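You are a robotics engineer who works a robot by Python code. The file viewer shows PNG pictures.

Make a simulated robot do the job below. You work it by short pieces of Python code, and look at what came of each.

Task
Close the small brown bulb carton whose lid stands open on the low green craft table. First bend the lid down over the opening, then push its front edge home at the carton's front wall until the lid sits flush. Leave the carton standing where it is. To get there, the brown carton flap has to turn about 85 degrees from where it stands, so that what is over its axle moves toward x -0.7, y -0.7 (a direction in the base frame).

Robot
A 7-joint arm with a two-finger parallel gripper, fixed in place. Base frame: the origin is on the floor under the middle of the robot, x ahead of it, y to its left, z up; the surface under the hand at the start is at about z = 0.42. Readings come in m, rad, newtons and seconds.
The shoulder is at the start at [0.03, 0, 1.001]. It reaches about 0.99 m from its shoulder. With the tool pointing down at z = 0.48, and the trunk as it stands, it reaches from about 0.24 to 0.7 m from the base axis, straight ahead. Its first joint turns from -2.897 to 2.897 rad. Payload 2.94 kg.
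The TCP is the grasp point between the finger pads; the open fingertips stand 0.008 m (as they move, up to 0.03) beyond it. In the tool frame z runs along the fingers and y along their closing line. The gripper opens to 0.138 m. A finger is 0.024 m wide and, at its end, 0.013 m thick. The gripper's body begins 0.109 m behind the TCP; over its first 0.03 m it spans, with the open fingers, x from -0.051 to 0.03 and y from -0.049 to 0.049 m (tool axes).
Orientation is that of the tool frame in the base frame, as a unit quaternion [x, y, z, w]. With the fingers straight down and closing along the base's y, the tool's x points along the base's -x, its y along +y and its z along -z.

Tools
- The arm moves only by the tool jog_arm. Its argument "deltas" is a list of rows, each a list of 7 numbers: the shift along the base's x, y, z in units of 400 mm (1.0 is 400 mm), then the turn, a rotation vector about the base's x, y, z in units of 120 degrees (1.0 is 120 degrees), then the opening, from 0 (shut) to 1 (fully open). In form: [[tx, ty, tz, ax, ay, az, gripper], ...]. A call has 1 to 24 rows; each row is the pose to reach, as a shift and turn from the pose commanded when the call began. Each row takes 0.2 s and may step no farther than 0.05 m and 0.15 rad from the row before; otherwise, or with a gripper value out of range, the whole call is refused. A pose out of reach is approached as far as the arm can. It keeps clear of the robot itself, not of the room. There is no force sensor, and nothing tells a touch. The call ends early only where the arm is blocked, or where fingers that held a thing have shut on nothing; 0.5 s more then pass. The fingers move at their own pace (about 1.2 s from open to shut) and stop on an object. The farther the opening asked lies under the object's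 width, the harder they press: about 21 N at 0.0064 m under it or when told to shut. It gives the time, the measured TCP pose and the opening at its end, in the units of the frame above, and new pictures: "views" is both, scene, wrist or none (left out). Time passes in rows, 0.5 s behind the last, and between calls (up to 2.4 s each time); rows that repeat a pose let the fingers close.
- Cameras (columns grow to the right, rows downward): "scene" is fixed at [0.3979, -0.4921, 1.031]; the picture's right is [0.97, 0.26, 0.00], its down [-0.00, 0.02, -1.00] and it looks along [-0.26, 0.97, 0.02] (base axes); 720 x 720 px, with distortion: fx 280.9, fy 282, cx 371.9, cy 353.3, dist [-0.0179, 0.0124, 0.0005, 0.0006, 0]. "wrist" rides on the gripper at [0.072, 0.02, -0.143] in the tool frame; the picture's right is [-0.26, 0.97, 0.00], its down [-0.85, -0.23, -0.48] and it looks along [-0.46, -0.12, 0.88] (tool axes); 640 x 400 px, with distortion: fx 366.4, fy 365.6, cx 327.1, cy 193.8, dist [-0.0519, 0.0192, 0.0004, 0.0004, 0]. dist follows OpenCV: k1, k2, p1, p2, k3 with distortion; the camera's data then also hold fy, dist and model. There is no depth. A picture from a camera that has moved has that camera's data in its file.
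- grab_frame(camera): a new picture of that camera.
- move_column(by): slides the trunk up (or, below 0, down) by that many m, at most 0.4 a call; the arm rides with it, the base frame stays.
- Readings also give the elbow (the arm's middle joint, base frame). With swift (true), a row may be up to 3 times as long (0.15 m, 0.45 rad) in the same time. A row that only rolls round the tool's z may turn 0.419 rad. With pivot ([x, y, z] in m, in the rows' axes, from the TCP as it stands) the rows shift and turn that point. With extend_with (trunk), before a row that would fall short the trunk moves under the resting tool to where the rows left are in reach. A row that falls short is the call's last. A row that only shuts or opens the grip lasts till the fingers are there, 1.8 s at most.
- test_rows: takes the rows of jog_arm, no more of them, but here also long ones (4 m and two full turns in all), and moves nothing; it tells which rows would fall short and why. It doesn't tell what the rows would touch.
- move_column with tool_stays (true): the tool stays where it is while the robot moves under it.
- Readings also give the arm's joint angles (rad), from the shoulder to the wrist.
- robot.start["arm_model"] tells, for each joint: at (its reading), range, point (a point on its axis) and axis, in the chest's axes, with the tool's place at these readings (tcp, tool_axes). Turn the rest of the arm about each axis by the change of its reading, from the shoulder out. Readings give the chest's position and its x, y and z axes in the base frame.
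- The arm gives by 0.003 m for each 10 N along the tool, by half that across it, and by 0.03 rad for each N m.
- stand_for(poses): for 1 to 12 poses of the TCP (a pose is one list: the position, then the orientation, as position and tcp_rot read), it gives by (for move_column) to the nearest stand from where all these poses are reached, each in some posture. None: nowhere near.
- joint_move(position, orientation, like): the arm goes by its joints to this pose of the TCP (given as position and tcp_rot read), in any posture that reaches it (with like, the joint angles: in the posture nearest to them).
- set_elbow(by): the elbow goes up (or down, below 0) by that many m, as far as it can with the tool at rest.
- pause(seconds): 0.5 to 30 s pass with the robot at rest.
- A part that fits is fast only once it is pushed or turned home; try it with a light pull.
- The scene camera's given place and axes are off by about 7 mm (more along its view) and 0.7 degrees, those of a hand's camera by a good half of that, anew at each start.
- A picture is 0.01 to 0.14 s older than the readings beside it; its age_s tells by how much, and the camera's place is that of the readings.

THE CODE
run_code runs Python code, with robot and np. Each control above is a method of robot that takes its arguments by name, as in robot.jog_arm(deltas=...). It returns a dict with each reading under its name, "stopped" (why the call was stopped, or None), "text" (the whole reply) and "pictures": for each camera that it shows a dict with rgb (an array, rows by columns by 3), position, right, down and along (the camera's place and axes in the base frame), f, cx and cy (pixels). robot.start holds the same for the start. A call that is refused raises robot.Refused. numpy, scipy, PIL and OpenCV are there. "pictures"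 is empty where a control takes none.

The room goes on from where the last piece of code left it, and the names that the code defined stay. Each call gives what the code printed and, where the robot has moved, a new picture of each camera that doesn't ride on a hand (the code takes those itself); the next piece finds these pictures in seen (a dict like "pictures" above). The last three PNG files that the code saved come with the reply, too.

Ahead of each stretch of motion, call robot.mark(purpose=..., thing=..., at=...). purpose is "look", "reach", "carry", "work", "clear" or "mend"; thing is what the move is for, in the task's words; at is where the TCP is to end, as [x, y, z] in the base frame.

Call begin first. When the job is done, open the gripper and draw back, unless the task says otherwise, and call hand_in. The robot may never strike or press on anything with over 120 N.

Request:
begin()

```text
The code runs in /workdir/runs/start0.
t: 0.0
position: [0.1779, 0.5465, 0.6967]
tcp_rot: [0.001, 1.0, 0.0, 0.0]
gripper_width: 0.1381
joint angles: [-1.356, 0.894, -0.073, 1.497, 0.084, 0.754, 1.248]
elbow: [0.0986, 0.2932, 1.1986]
trunk travel left (down, up): [-0.222, 0.232]
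chest position: [0.0002, -0.0003, 1.0019]
chest axes: [[1.0, 0.0004, 0.0], [-0.0004, 1.0, 0.0], [0.0, 0.0, 1.0]]
at 0 s; pictures: scene
```

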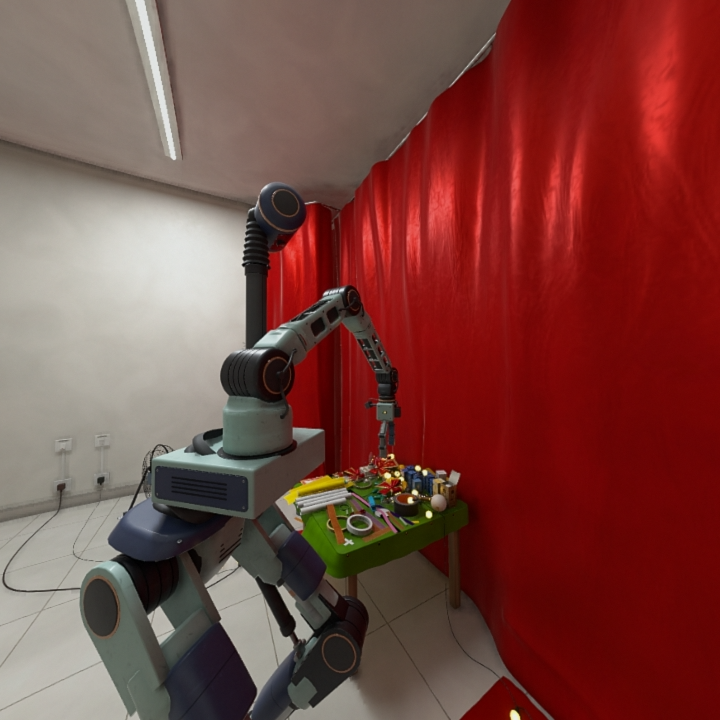

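```python
from PIL import Image
import cv2
print(robot.start.keys())
print(robot.start['arm_model'])
r=robot.grab_frame(camera='wrist')
w=r['pictures']['wrist']
print({k:v for k,v in w.items() if k!='rgb'})
Image.fromarray(w['rgb']).resize((1280,800),Image.LANCZOS).save('w0.png')
r=robot.grab_frame(camera='scene')
s=r['pictures']['scene']
print({k:v for k,v in s.items() if k!='rgb'})
Image.fromarray(s['rgb']).crop((270,400,490,600)).resize((1100,1000),Image.LANCZOS).save('s0.png')
W0=w;S0=s
```

```text
dict_keys(['stopped', 'text', 't', 'position', 'tcp_rot', 'gripper_width', 'joint angles', 'elbow', 'trunk travel left (down, up)', 'chest position', 'chest axes', 'pictures', 'arm_model'])
{'at': [-1.35542, 0.89413, -0.07348, 1.49697, 0.08378, 0.75328, 1.24791], 'range': [[-2.86234, 2.86234], [-1.46608, 2.05949], [-2.56563, 2.56563], [0.03491, 2.56563], [-2.86234, 2.86234], [-2.00713, 2.00713], [-3.00197, 3.00197]], 'point': [[0.03, 0.0, -0.14], [0.03, 0.0, 0.0], [0.048, 0.0823, 0.0676], [0.097, 0.2946, 0.1988], [0.1264, 0.3917, 0.1404], [0.178, 0.5461, -0.0331], [0.178, 0.5462, -0.1031]], 'axis': [[0.0, 0.0, -1.0], [-0.9769, 0.2136, 0.0], [0.1666, 0.7617, 0.6261], [-0.9645, 0.2579, -0.0572], [0.2168, 0.6489, -0.7293], [-0.9485, 0.3169, 0.0], [0.0, 0.0001, -1.0]], 'slides': [False, False, False, False, False, False, False], 'tcp': [0.178, 0.5462, -0.3051], 'tool_axes': [[-1.0, -0.0005, 0.0], [-0.0005, 1.0, 0.0001], [0.0, 0.0001, -1.0]]}
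{'position': array([0.1071, 0.5649, 0.8398]), 'right': array([2.616e-01, 9.652e-01, 7.000e-04]), 'down': array([ 0.8488, -0.2303,  0.4759]), 'along': array([ 0.4595, -0.1239, -0.8795]), 'f': 366.4, 'cx': 327.1, 'cy': 193.8, 'fy': 365.6, 'dist': array([-0.0519,  0.0192,  0.0004,  0.0004,  0.    ]), 'model': 'radial', 'age_s': 0.104}
{'position': array([ 0.3979, -0.4921,  1.031 ]), 'right': array([0.9666, 0.2563, 0.    ]), 'down': array([-0.0048,  0.0181, -0.9998]), 'along': array([-0.2563,  0.9664,  0.0188]), 'f': 280.9, 'cx': 371.9, 'cy': 353.3, 'fy': 282.0, 'dist': array([-0.0179,  0.0124,  0.0005,  0.0006,  0.    ]), 'model': 'radial', 'age_s': 0.104}
at 0 s; pictures: w0.png, s0.png
```

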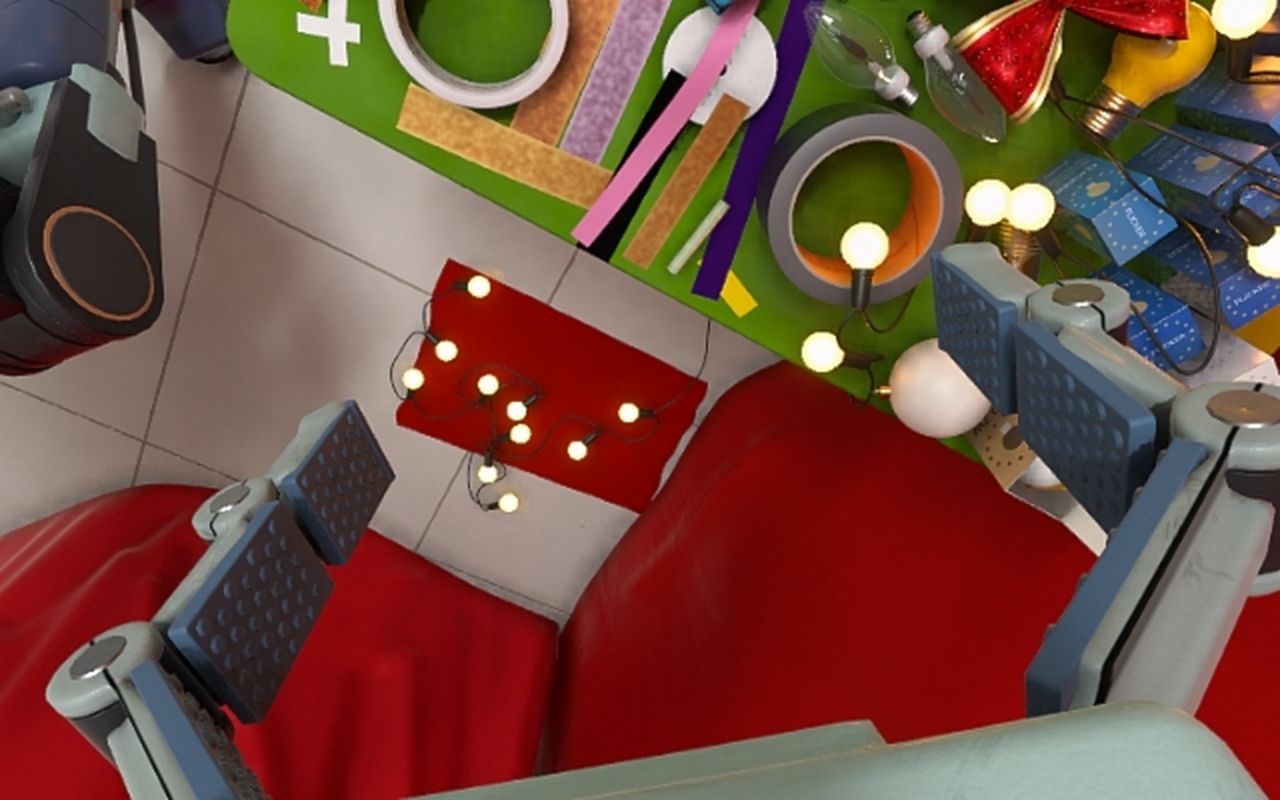

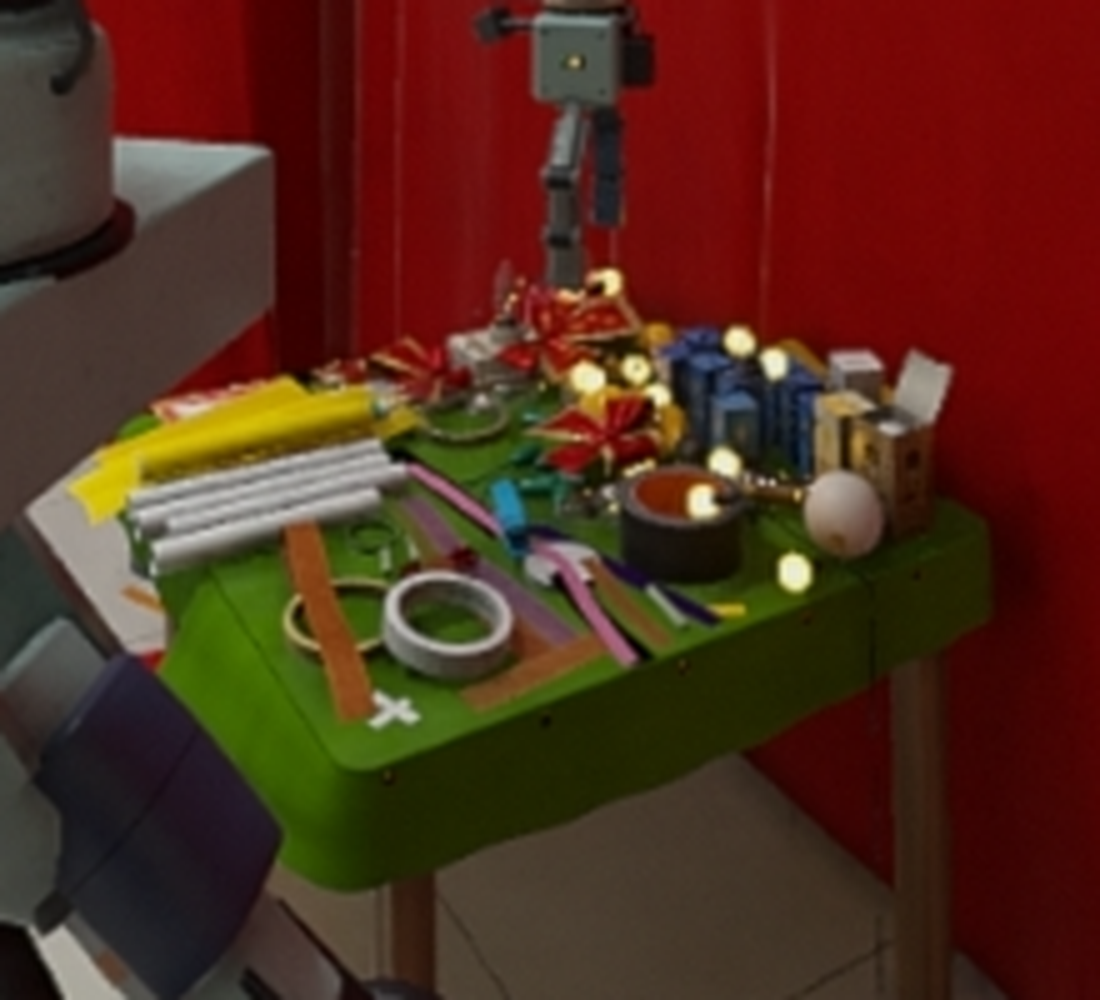

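```python
from scipy.spatial.transform import Rotation as R
def Kof(c): return np.array([[c['f'],0,c['cx']],[0,c.get('fy',c['f']),c['cy']],[0,0,1.]])
def ray(c,u,v):
    p=cv2.undistortPoints(np.array([[[u,v]]],float),Kof(c),np.array(c['dist'],float))[0,0]
    d=p[0]*np.array(c['right'])+p[1]*np.array(c['down'])+np.array(c['along'])
    return np.array(c['position']),d/np.linalg.norm(d)
def atz(c,u,v,z):
    o,d=ray(c,u,v); return o+d*(z-o[2])/d[2]
def proj(c,P):
    P=np.atleast_2d(np.array(P,float))
    M=np.array([c['right'],c['down'],c['along']])
    q=(P-np.array(c['position']))@M.T
    uv,_=cv2.projectPoints(q,np.zeros(3),np.zeros(3),Kof(c),np.array(c['dist'],float))
    return uv[:,0]
def tri(*rs):
    A=np.zeros((3,3));b=np.zeros(3)
    for o,d in rs:
        M=np.eye(3)-np.outer(d,d);A+=M;b+=M@o
    p=np.linalg.solve(A,b)
    return p,[np.linalg.norm(np.cross(p-o,d)) for o,d in rs]
def crop(c,box,k,name,pts=None):
    im=Image.fromarray(c['rgb'] if isinstance(c,dict) else c).crop(box).resize(((box[2]-box[0])*k,(box[3]-box[1])*k),Image.BICUBIC)
    a=np.array(im)
    if pts is not None:
        for u,v in pts:
            cv2.circle(a,(int(round((u+.5-box[0])*k)),int(round((v+.5-box[1])*k))),3,(0,255,255),-1)
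    Image.fromarray(a).save(name)
# average the scene picture for grain
ims=[robot.grab_frame(camera='scene')['pictures']['scene']['rgb'].astype(float) for i in range(6)]
Sa=np.clip(np.mean(ims,0)*1.5,0,255).astype(np.uint8)
crop(Sa,(420,460,480,520),16,'s1.png')
crop(W0,(430,150,590,300),6,'w1.png')
print(tri(ray(S0,270+843/5-.5,400+513/5-.5),ray(W0,940/2-.5,388/2-.5)))
print(tri(ray(S0,270+795/5-.5,400+572/5-.5),ray(W0,822/2-.5,352/2-.5)))
print(tri(ray(S0,270+394/5-.5,400+710/5-.5),ray(W0,329/2-.5,28/2-.5)))
```

```text
(array([0.36020031, 0.67932902, 0.45079076]), [np.float64(0.004392877651069823), np.float64(0.004392877651069809)])
(array([0.32589021, 0.61492725, 0.43347699]), [np.float64(0.004088187130901798), np.float64(0.004088187130901549)])
(array([0.07716395, 0.39961342, 0.42378395]), [np.float64(0.002463339162297938), np.float64(0.0024633391622979127)])
at 0 s; pictures: s1.png, w1.png
```

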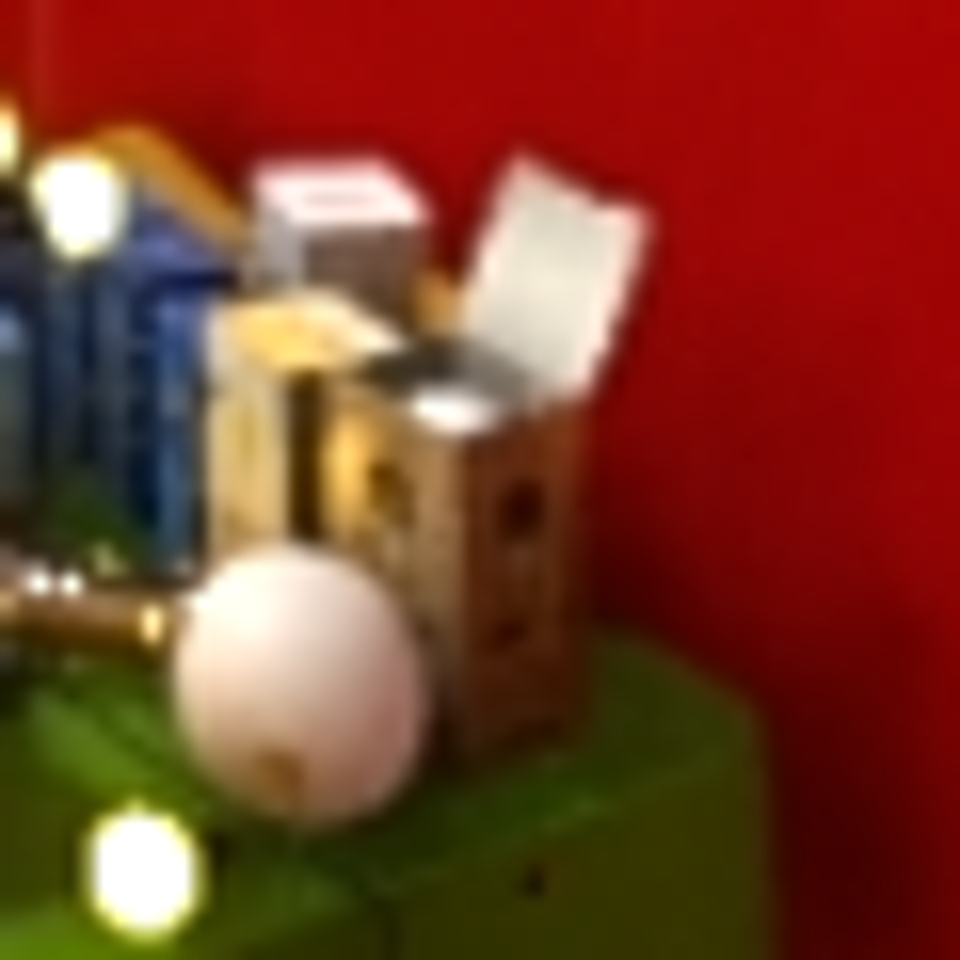

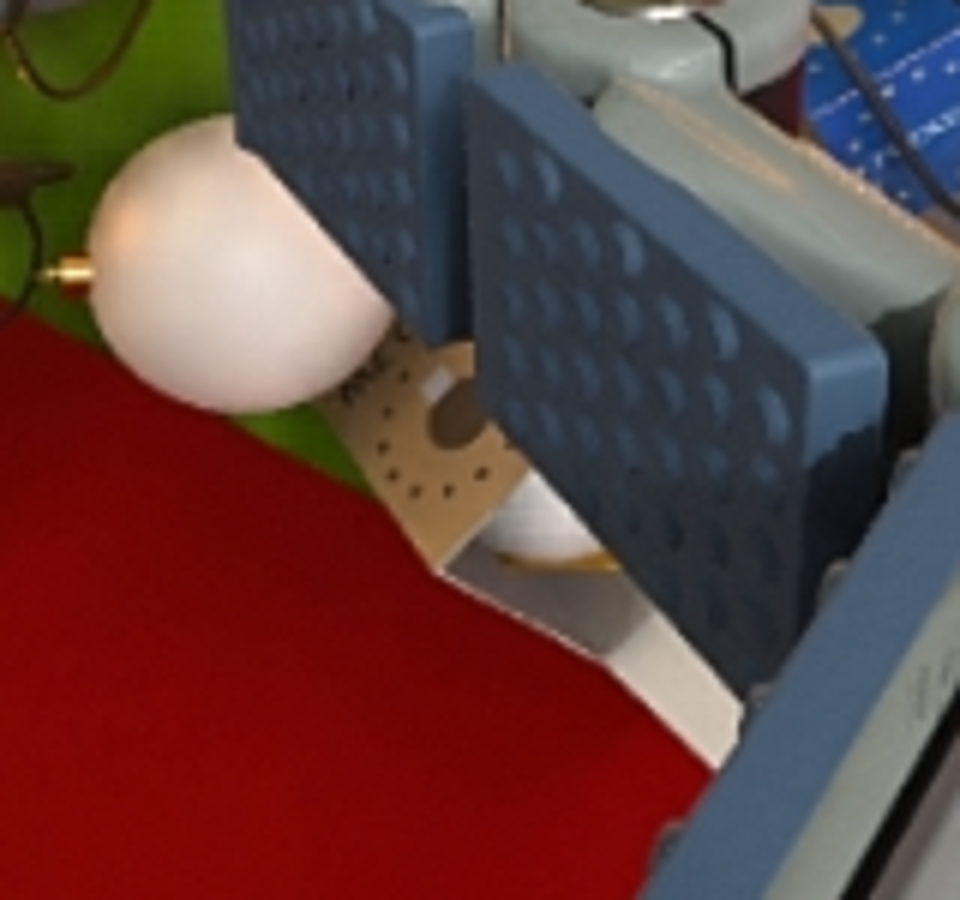

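```python
def S(x,y): return ray(S0,420+x/16-.5,460+y/16-.5)
def Wc(x,y): return ray(W0,430+x/6-.5,150+y/6-.5)
A,e=tri(S(465,437),Wc(440,571));print('front right top',A,e)
B,e=tri(S(590,397),Wc(606,663));print('back right top',B,e)
C,e=tri(S(465,775),Wc(318,404));print('front right bottom',C,e)
for n,(x,y) in dict(FL=(335,372),BL=(458,335),FR=(465,437),BR=(590,397)).items():
    o,d=S(x,y);print(n,o+d*(A[2]+.003-o[2])/d[2])
crop(np.clip(np.mean(ims,0)*1.8,0,255).astype(np.uint8),(330,250,630,720),2,'s2.png')
for uv in [(478,612),(500,660),(440,570),(420,550)]:
    print(uv,atz(S0,*uv,0))
```

```text
front right top [0.40125067 0.69492333 0.5088032 ] [np.float64(0.0051848018761541095), np.float64(0.005184801876154324)]
back right top [0.4329578  0.72619154 0.508766  ] [np.float64(0.005189397808176887), np.float64(0.005189397808176736)]
front right bottom [0.40623678 0.6961441  0.42953   ] [np.float64(0.0025744346951139074), np.float64(0.002574434695113757)]
FL [0.37194658 0.72793681 0.5118032 ]
BL [0.40331371 0.75930018 0.5118032 ]
FR [0.40468776 0.69777068 0.5118032 ]
BR [0.43620715 0.72950094 0.5118032 ]
(478, 612) [0.51833455 0.74284554 0.        ]
(500, 660) [0.57005753 0.57318276 0.        ]
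(440, 570) [0.36396654 0.93508227 0.        ]
(420, 550) [0.25635586 1.05489695 0.        ]
at 0 s; pictures: s2.png
```

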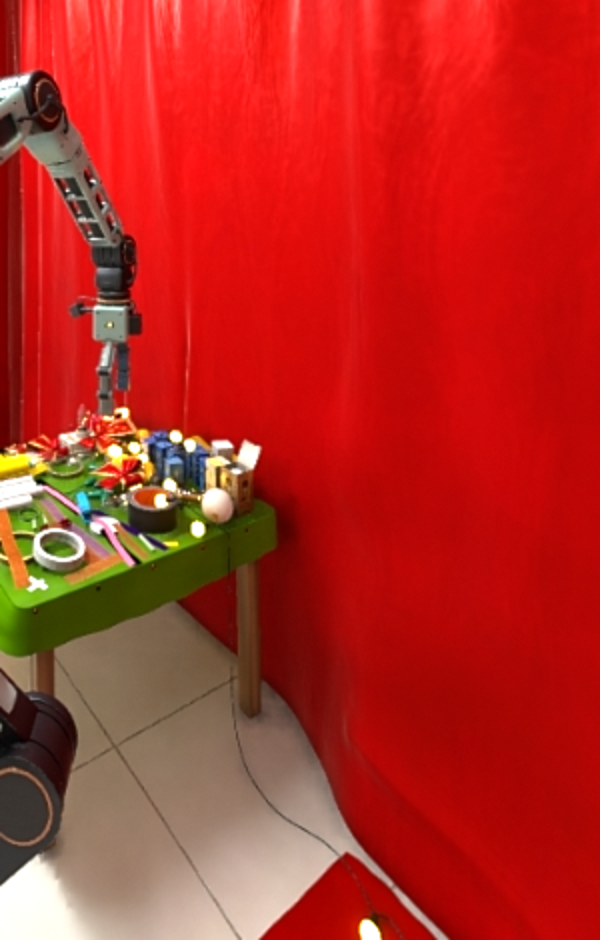

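```python
U=np.array([1,1,0])/2**.5; H=np.array([-1,1,0])/2**.5; Z=np.array([0,0,1.])
for uv in [(467,504),(459,499),(450,514)]:
    p=atz(S0,*uv,0.423);print(uv,p,p@U,p@H)
hinge=np.array([0.418,0.742,0.509]);print(hinge@U,hinge@H)
def tool(tilt,side=0):
    t=np.radians(tilt)
    d=np.sin(t)*U-np.cos(t)*Z; x=-np.cos(t)*U-np.sin(t)*Z
    s=np.radians(side); d=np.cos(s)*d+np.sin(s)*H
    return R.from_matrix(np.array([x,np.cross(d,x),d]).T)
for tilt in (30,33,36,39,42,45):
  for side in (0,10,20):
    Rt=tool(tilt,side);d=Rt.as_matrix()[:,2]
    tip=hinge+0.043*U+0.036*Z; tcp=tip-0.03*d; wr=tcp-0.272*d
    try:
        r=robot.stand_for(poses=[list(map(float,tcp))+list(map(float,Rt.as_quat()))]); tx=r['text']
    except Exception as e: tx=str(e)
    print(tilt,side,wr.round(3),round(np.hypot(wr[0]-.03,wr[1]),3),tx[:150].replace('\n',' | '))
```

```text
(467, 504) [0.47958521 0.75684591 0.423     ] 0.874288823960068 0.19605292139862388
(459, 499) [0.44890856 0.79230649 0.423     ] 0.877671582402771 0.24281900700131295
(450, 514) [0.40958248 0.65998794 0.423     ] 0.7563004932334713 0.17706340195578232
0.820243866176395 0.2291025971044414
30 0 [0.342 0.666 0.807] 0.735 by: None
30 10 [0.38  0.63  0.803] 0.721 by: None
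30 20 [0.421 0.599 0.791] 0.715 by: None
33 0 [0.332 0.656 0.798] 0.722 by: None
33 10 [0.371 0.621 0.794] 0.708 by: None
33 20 [0.412 0.59  0.783] 0.703 by: None
36 0 [0.323 0.647 0.789] 0.71 by: None
36 10 [0.362 0.612 0.786] 0.696 by: None
36 20 [0.403 0.581 0.775] 0.691 by: None
39 0 [0.314 0.638 0.78 ] 0.698 by: None
39 10 [0.353 0.603 0.776] 0.684 by: None
39 20 [0.395 0.573 0.766] 0.68 by: None
42 0 [0.306 0.63  0.769] 0.687 by: None
42 10 [0.345 0.595 0.766] 0.673 by: -0.2
42 20 [0.387 0.565 0.756] 0.669 by: -0.2
45 0 [0.297 0.621 0.759] 0.676 by: None
45 10 [0.337 0.587 0.755] 0.662 by: -0.2
45 20 [0.38  0.557 0.746] 0.658 by: -0.2
at 0 s; pictures: scene
```

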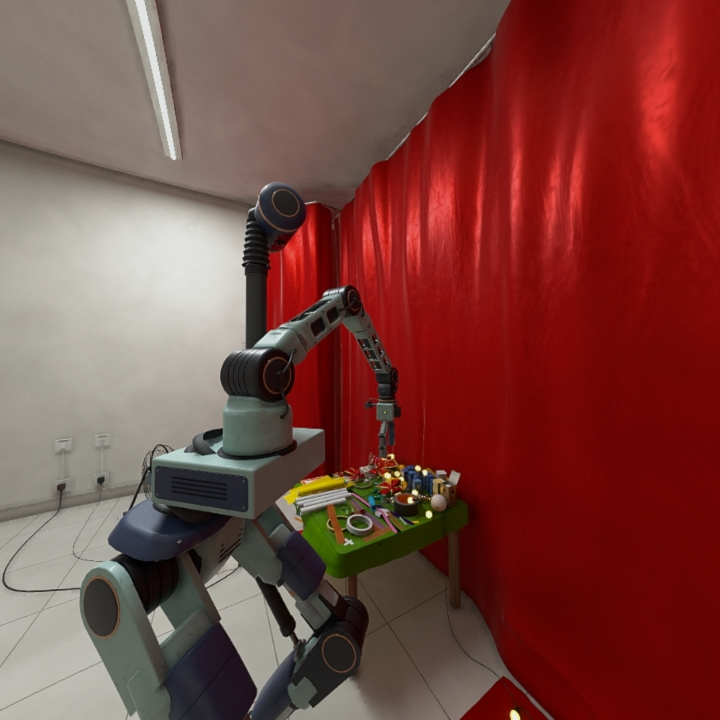

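```python
p0=np.array(robot.start['position']);R0=R.from_quat(robot.start['tcp_rot'])
def row(p,Rt,g,pb,Rb):
    return [float(x) for x in np.r_[(np.array(p)-pb)/0.4,(Rt*Rb.inv()).as_rotvec()/np.radians(120),g]]
for tilt,side in [(33,10),(36,10),(36,20),(38,15),(40,15),(42,10)]:
    Rt=tool(tilt,side);d=Rt.as_matrix()[:,2]
    tip=hinge+0.043*U+0.036*Z+0.2*Z; tcp=tip-0.03*d; wr=tcp-0.272*d
    r=robot.test_rows(deltas=[row(tcp,Rt,0,p0,R0)])
    print(tilt,side,round(np.linalg.norm(wr-[.03,0,1.002]),3),r['text'])
```

```text
33 10 0.708 every row is in reach
36 10 0.696 every row is in reach
36 20 0.692 every row is in reach
38 15 0.685 every row is in reach
40 15 0.678 every row is in reach
42 10 0.674 every row is in reach
at 0 s; pictures: scene
```

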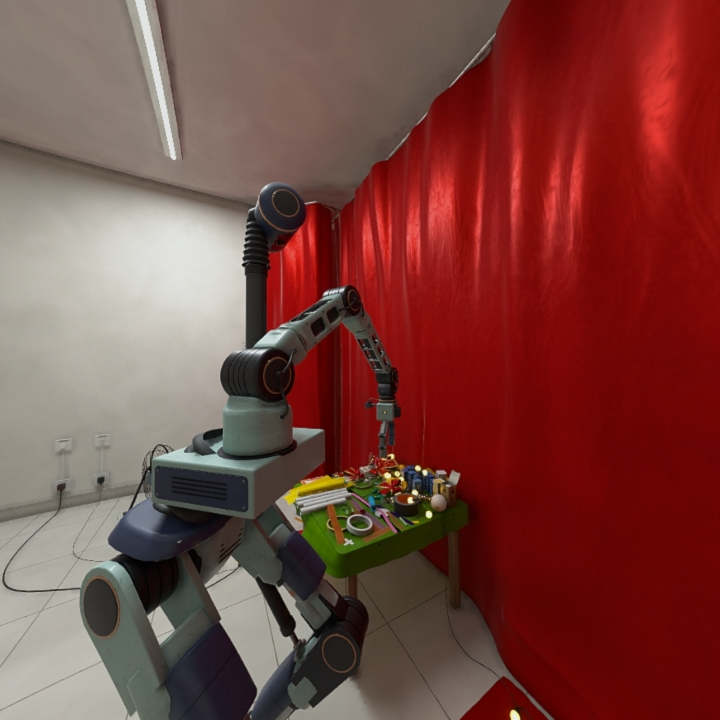

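```python
from scipy.spatial.transform import Slerp
cur={'p':p0.copy(),'R':R0}
def go(poses,g=0,views='both'):
    gs=g if hasattr(g,'__len__') else [g]*len(poses)
    rows=[row(p,Rt,gg,cur['p'],cur['R']) for (p,Rt),gg in zip(poses,gs)]
    r=robot.jog_arm(deltas=rows,views=views)
    print(r['text'])
    if r['stopped'] is None:
        cur['p']=np.array(poses[-1][0]);cur['R']=poses[-1][1]
    else:
        cur['p']=np.array(r['position']);cur['R']=R.from_quat(r['tcp_rot'])
    print('err mm',((np.array(r['position'])-poses[-1][0])*1000).round(1),'deg',np.degrees((R.from_quat(r['tcp_rot'])*poses[-1][1].inv()).as_rotvec()).round(2))
    return r
def line(p1,R1,n,pa=None,Ra=None):
    pa=cur['p'] if pa is None else pa; Ra=cur['R'] if Ra is None else Ra
    sl=Slerp([0,1],R.concatenate([Ra,R1]));out=[]
    for i in range(1,n+1):
        t=i/n;s=t*t*(3-2*t);out.append((pa+(p1-pa)*s,sl(s)))
    return out
P1=hinge-0.07*U+0.13*Z-0.005*H;R1=tool(20,8)
robot.mark(purpose='reach',thing='lid of the small brown bulb carton',at=[float(x) for x in P1])
r=robot.move_column(by=-0.18,tool_stays=True);print(r['text'])
if r['stopped'] is None and np.linalg.norm(np.array(r['position'])-p0)<0.015:
    cur['p']=np.array(r['position']);cur['R']=R.from_quat(r['tcp_rot'])
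    r1=go(line(P1,R1,11),0)
    W1=robot.grab_frame(camera='wrist')['pictures']['wrist']
    crop(W1,(0,0,640,400),2,'w1.png')
```

```text
t: 3.1
position: [0.1779, 0.5462, 0.6969]
tcp_rot: [0.001, 1.0, 0.0, 0.0]
gripper_width: 0.1381
joint angles: [-1.365, 0.621, -0.089, 1.412, 0.058, 1.112, 1.267]
elbow: [0.078, 0.2332, 1.094]
trunk travel left (down, up): [-0.042, 0.412]
chest position: [-0.0004, 0.0012, 0.8203]
chest axes: [[1.0, 0.0, 0.0], [0.0, 1.0, -0.0002], [0.0, 0.0002, 1.0]]
t: 5.8
position: [0.372, 0.688, 0.6373]
tcp_rot: [-0.388, 0.903, 0.126, 0.135]
gripper_width: 0.0
joint angles: [-1.058, 1.045, 0.105, 0.86, -0.086, 0.867, 0.325]
elbow: [0.19, 0.2871, 0.9719]
joints allow a turn about the tool's z of: [2.967, -3.665]
trunk travel left (down, up): [-0.042, 0.412]
chest position: [-0.0004, 0.0011, 0.8207]
chest axes: [[1.0, 0.0, 0.0], [0.0, 1.0, 0.0], [0.0, 0.0, 1.0]]
err mm [-0.  -1.  -1.7] deg [-0.35 -0.31  0.01]
at 6 s; pictures: scene, w1.png
```

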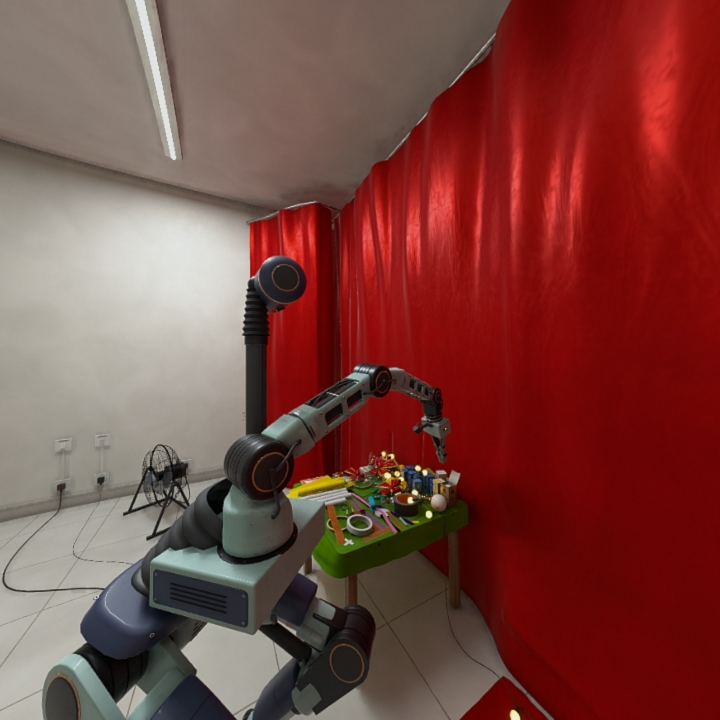

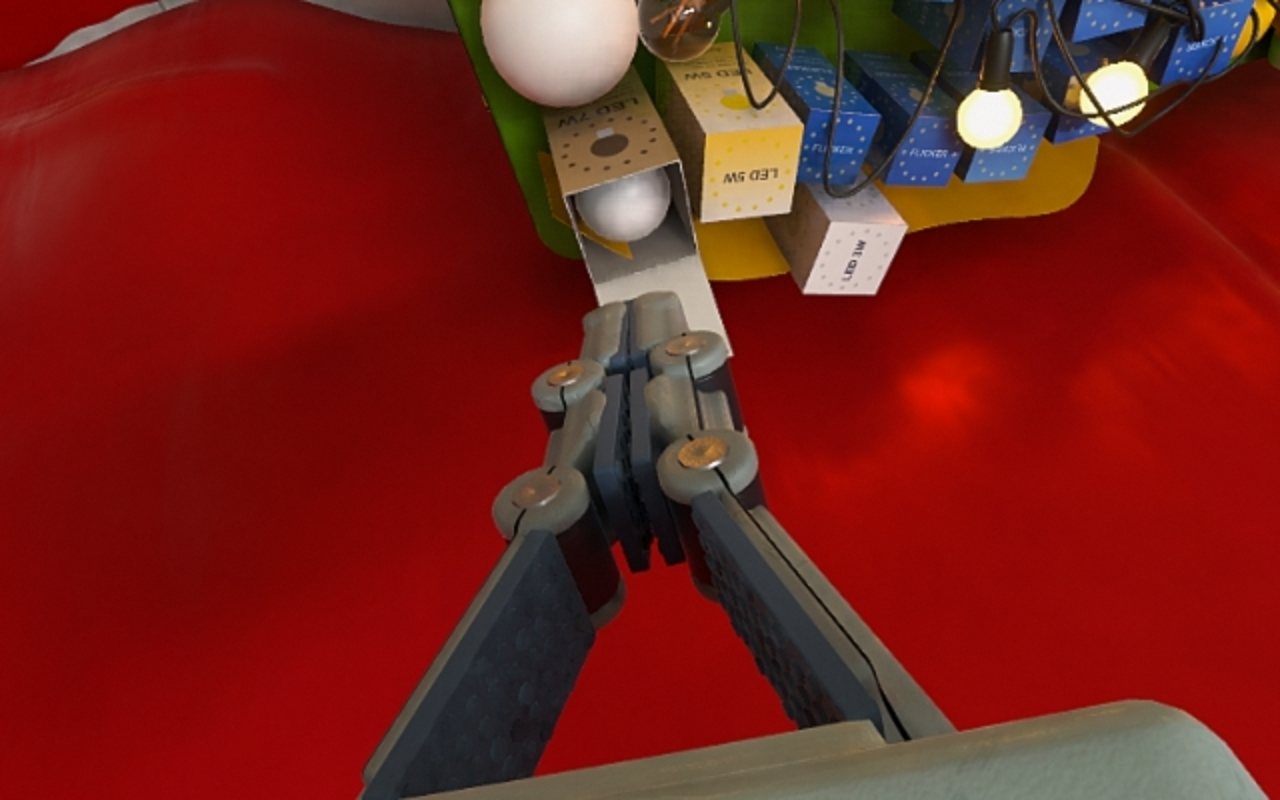

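```python
def avg(cam,n=5):
    ps=[robot.grab_frame(camera=cam)['pictures'][cam] for i in range(n)]
    c=dict(ps[-1]);c['rgb']=np.clip(np.mean([p['rgb'].astype(float) for p in ps],0),0,255).astype(np.uint8);return c
W1=avg('wrist');S1=avg('scene')
print({k:v for k,v in W1.items() if k!='rgb'})
crop(W1,(250,20,390,200),6,'w1c.png')
crop(np.clip(S1['rgb']*1.7,0,255).astype(np.uint8),(400,410,490,520),9,'s1c.png')
```

```text
{'position': array([0.2901, 0.6038, 0.7487]), 'right': array([-0.5361,  0.8179,  0.209 ]), 'down': array([0.6625, 0.2541, 0.7046]), 'along': array([ 0.5231,  0.5163, -0.6781]), 'f': 366.4, 'cx': 327.1, 'cy': 193.8, 'fy': 365.6, 'dist': array([-0.0519,  0.0192,  0.0004,  0.0004,  0.    ]), 'model': 'radial', 'age_s': 0.1}
at 6 s; pictures: w1c.png, s1c.png
```

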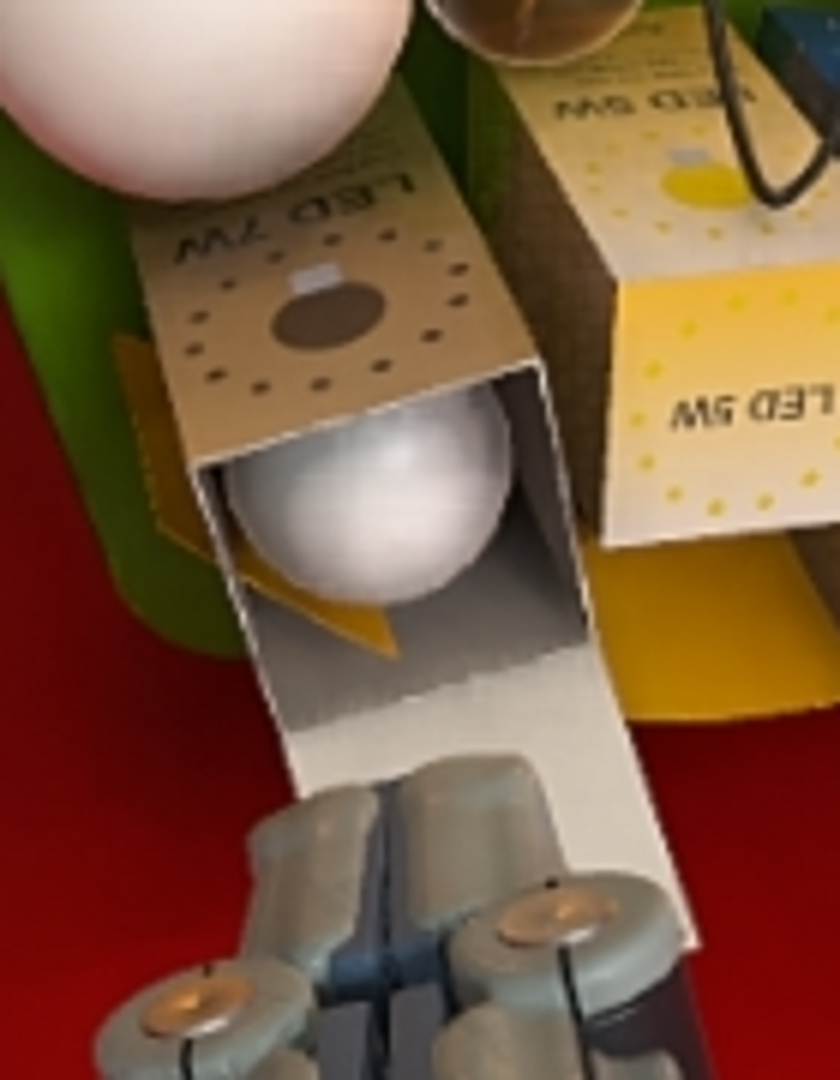

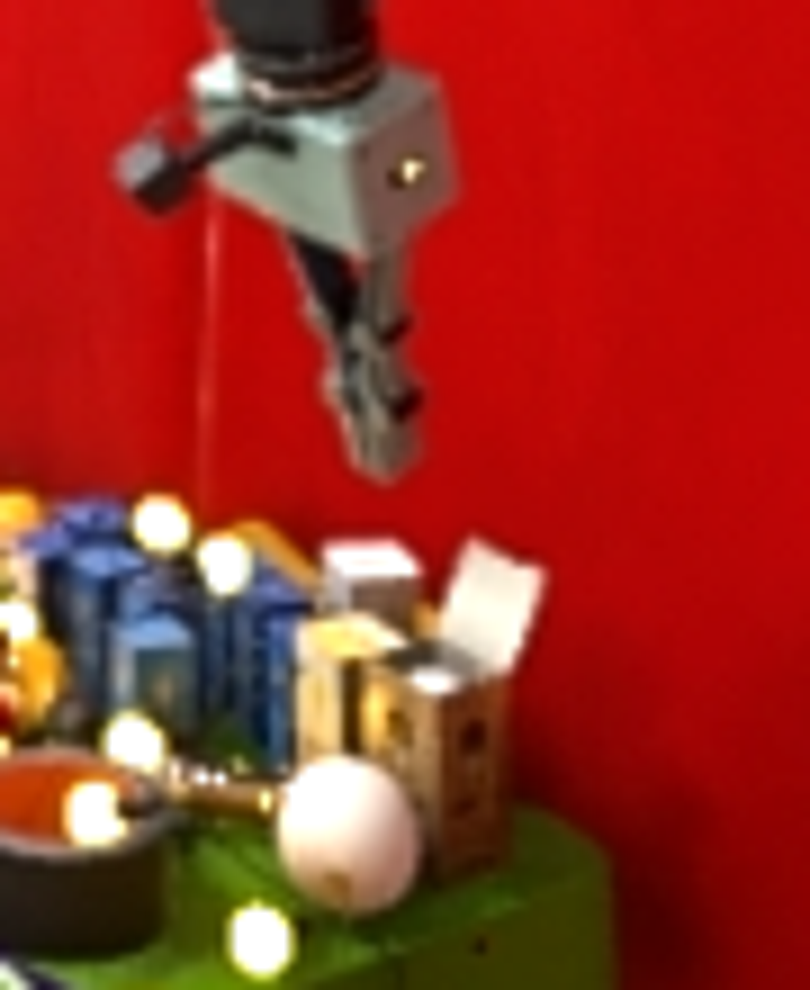

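```python
from scipy.optimize import least_squares
def c2(box,k): return lambda x,y:(box[0]+x/k-.5,box[1]+y/k-.5)
fS=c2((420,460),16);fW0=c2((430,150),6);fW1=c2((250,20),6)
obs=[('S',S0,dict(FL=fS(335,372),BL=fS(458,335),FR=fS(465,437),BR=fS(590,397),TL=fS(520,150),TR=fS(655,210),FRb=fS(465,775))),
 ('W',W0,dict(FR=fW0(438,571),BR=fW0(606,664),FRb=fW0(318,404))),
 ('W',W1,dict(FR=fW1(194,465),FL=fW1(543,358),BL=fW1(597,640),BR=fW1(281,738),TL=fW1(702,945)))]
def model(x):
    cx,cy,zt,yaw,w,dp,L,phi=x[:8]
    u=np.array([np.cos(yaw),np.sin(yaw),0]);h=np.array([-u[1],u[0],0]);c=np.array([cx,cy,zt])
    l=L*(-np.cos(phi)*u+np.sin(phi)*Z)
    m=dict(BL=c+h*w/2,BR=c-h*w/2)
    m['FL']=m['BL']-dp*u;m['FR']=m['BR']-dp*u;m['TL']=m['BL']+l;m['TR']=m['BR']+l
    m['FRb']=m['FR']-Z*x[8]
    return m
def adj(c,e):
    M=np.array([c['right'],c['down'],c['along']]).T
    M2=M@R.from_rotvec(e[3:]).as_matrix()
    d=dict(c);d['position']=np.array(c['position'])+M@e[:3];d['right'],d['down'],d['along']=M2.T;return d
extra=[] # free points: list of [(kind,cam,uv),...]
def res(x):
    o=[]
    E={'S':x[9:15],'W':x[15:21]};m=model(x)
    for k,c,pts in obs:
        ca=adj(c,E[k])
        for n,uv in pts.items(): o+=list((proj(ca,m[n])[0]-uv)/(0.5 if n!='FRb' else 1.5))
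    for i,ob in enumerate(extra):
        for k,c,uv in ob: o+=list((proj(adj(c,E[k]),x[21+3*i:24+3*i])[0]-uv)/0.7)
    o+=list(x[9:12]/np.array([.004,.004,.007]))+list(x[12:15]/0.008)+list(x[15:18]/0.0025)+list(x[18:21]/0.005)
    o.append((x[2]-x[8]-0.42)/0.005)
    return np.array(o)
extra=[[('S',S0,fS(300,685)),('W',W0,fW0(240,263)),('W',W1,(559/2-.5,27/2-.5))]]
x0=np.r_[hinge,np.pi/4,.045,.045,.045,2.05,.087,np.zeros(12),0.36,0.68,0.45]
sol=least_squares(res,x0);x=sol.x
sd=np.sqrt(np.diag(np.linalg.inv(sol.jac.T@sol.jac)))
print(x[:9].round(4),np.degrees(x[[3,7]]));print(sd[:9].round(4));print(x[9:].round(4));print(sol.fun.round(1))
for k,v in model(x).items():print(k,v.round(4))
# fingertip in tool frame
Rm=R.from_quat(r1['tcp_rot']).as_matrix();pm=np.array(r1['position'])
Wa=adj(W1,x[15:21])
for nm,uv in dict(tipmid=fW1(388,782),tipR=fW1(528,758),tipL=fW1(252,825),padend=fW1(387,940),pinR=fW1(558,915),pinL=fW1(195,1005)).items():
    o,d=ray(Wa,*uv);o=Rm.T@(o-pm);d=Rm.T@d
    print(nm,(o+d*(0.012-o[0])/d[0]).round(4),(o+d*(0.0-o[1])/d[1]).round(4))
Sa_=adj(S1,x[9:15])
pts=[pm+Rm@np.array([a,b,0.03]) for a in(-.012,.012) for b in (-.013,.013)]
crop(np.clip(S1['rgb']*1.7,0,255).astype(np.uint8),(420,440,480,510),14,'s1c.png',list(proj(Sa_,pts))+list(proj(Sa_,list(model(x).values()))))
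crop(W1,(250,20,390,200),6,'w1c.png',list(proj(Wa,pts))+list(proj(Wa,list(model(x).values()))))
```

```text
[0.4206 0.7516 0.4926 0.7846 0.0482 0.047  0.0494 2.0288 0.0687] [ 44.95542429 116.23936168]
[0.0025 0.0023 0.0037 0.0072 0.0007 0.0007 0.001  0.0462 0.0026]
[-3.000e-04  1.800e-03 -2.600e-03 -8.900e-03 -6.000e-04  2.200e-03
 -2.000e-04 -2.600e-03 -2.600e-03  4.200e-03  4.400e-03 -8.000e-04
  3.639e-01  6.862e-01  4.308e-01]
[-0.5 -0.2  0.2 -0.6 -0.1  0.7  0.7  0.4 -0.3 -0.1 -0.2  0.3  0.  -2.6
  0.2 -0.   0.7 -0.1 -0.9 -1.6 -1.1  0.   0.1  0.6  0.2  0.2  0.4 -1.
 -0.2  0.1  0.1  0.8 -0.3  0.8  0.6 -0.2 -0.1  0.5 -0.4 -1.1 -0.1  0.3
 -0.1 -1.  -1.   0.8  0.9 -0.2  0.8]
BL [0.4036 0.7686 0.4926]
BR [0.4376 0.7345 0.4926]
FL [0.3703 0.7354 0.4926]
FR [0.4043 0.7013 0.4926]
TL [0.419  0.7841 0.5369]
TR [0.4531 0.75   0.5369]
FRb [0.4043 0.7013 0.4239]
tipmid [ 0.012  -0.0046  0.0288] [ 0.0247  0.     -0.0059]
tipR [0.012  0.0075 0.0261] [-0.0318  0.      0.1434]
tipL [ 0.012  -0.0164  0.0268] [ 0.0421  0.     -0.0541]
padend [ 0.012  -0.0038 -0.0027] [ 0.0229  0.     -0.027 ]
pinR [ 0.012   0.0087 -0.0055] [-0.0448  0.      0.1184]
pinL [ 0.012  -0.0179 -0.0057] [ 0.0435  0.     -0.0743]
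at 6 s; pictures: s1c.png, w1c.png
```

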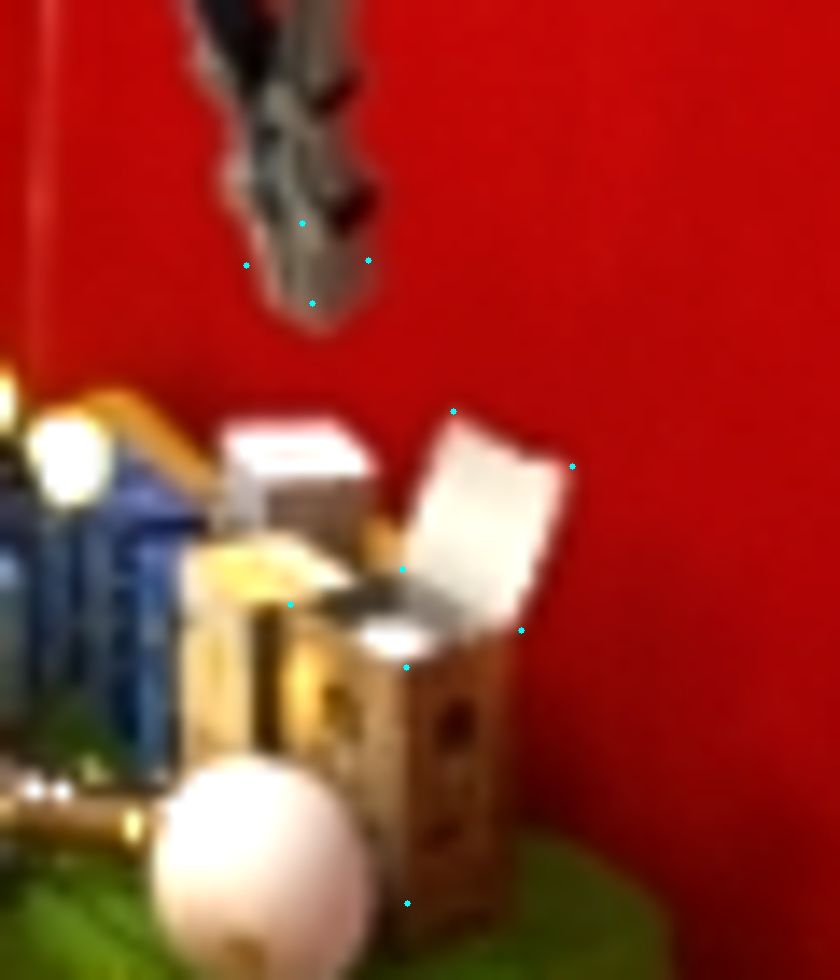

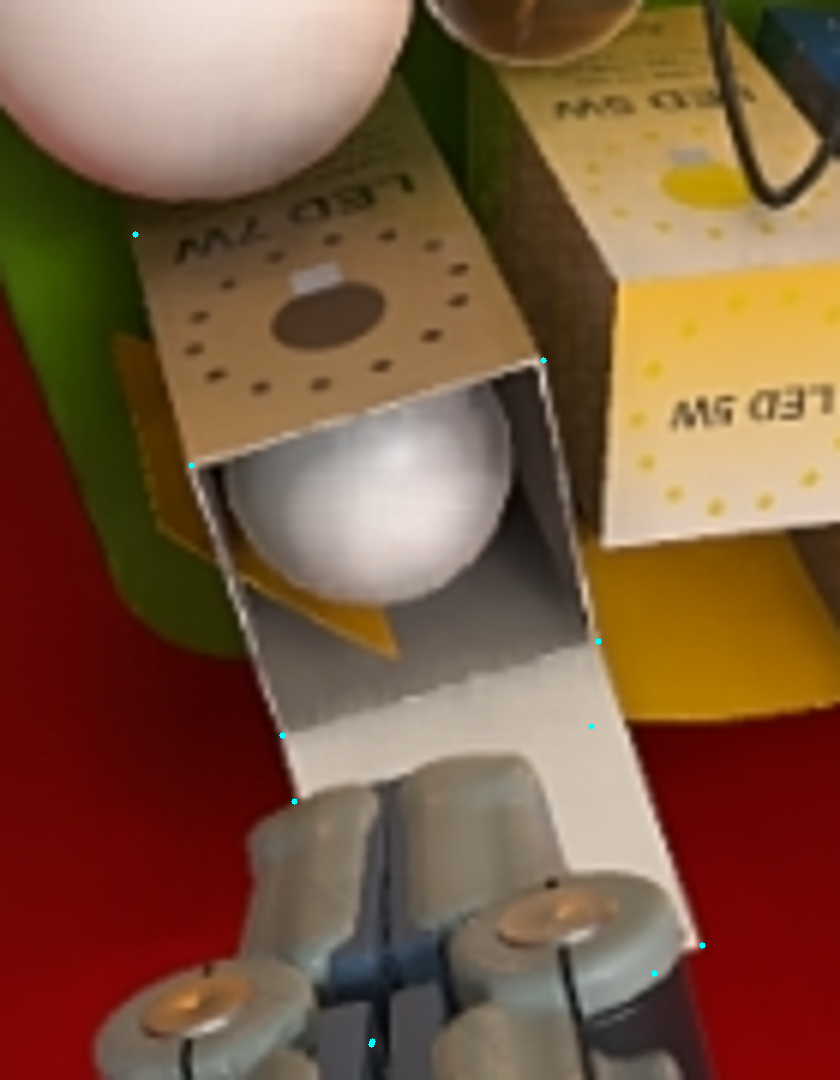

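```python
crop(W0,(440,0,640,240),5,'a.png')
crop(W1,(360,0,640,160),4,'b.png')
a=Image.new('RGB',(1500,900))
a.paste(Image.fromarray(W0['rgb']).crop((10,190,210,370)).resize((800,720),Image.BICUBIC),(0,0))
a.paste(Image.fromarray(W1['rgb']).crop((240,130,390,300)).resize((600,680),Image.BICUBIC),(800,0))
a.save('c.png')
```

```text
at 6 s; pictures: a.png, b.png, c.png
```

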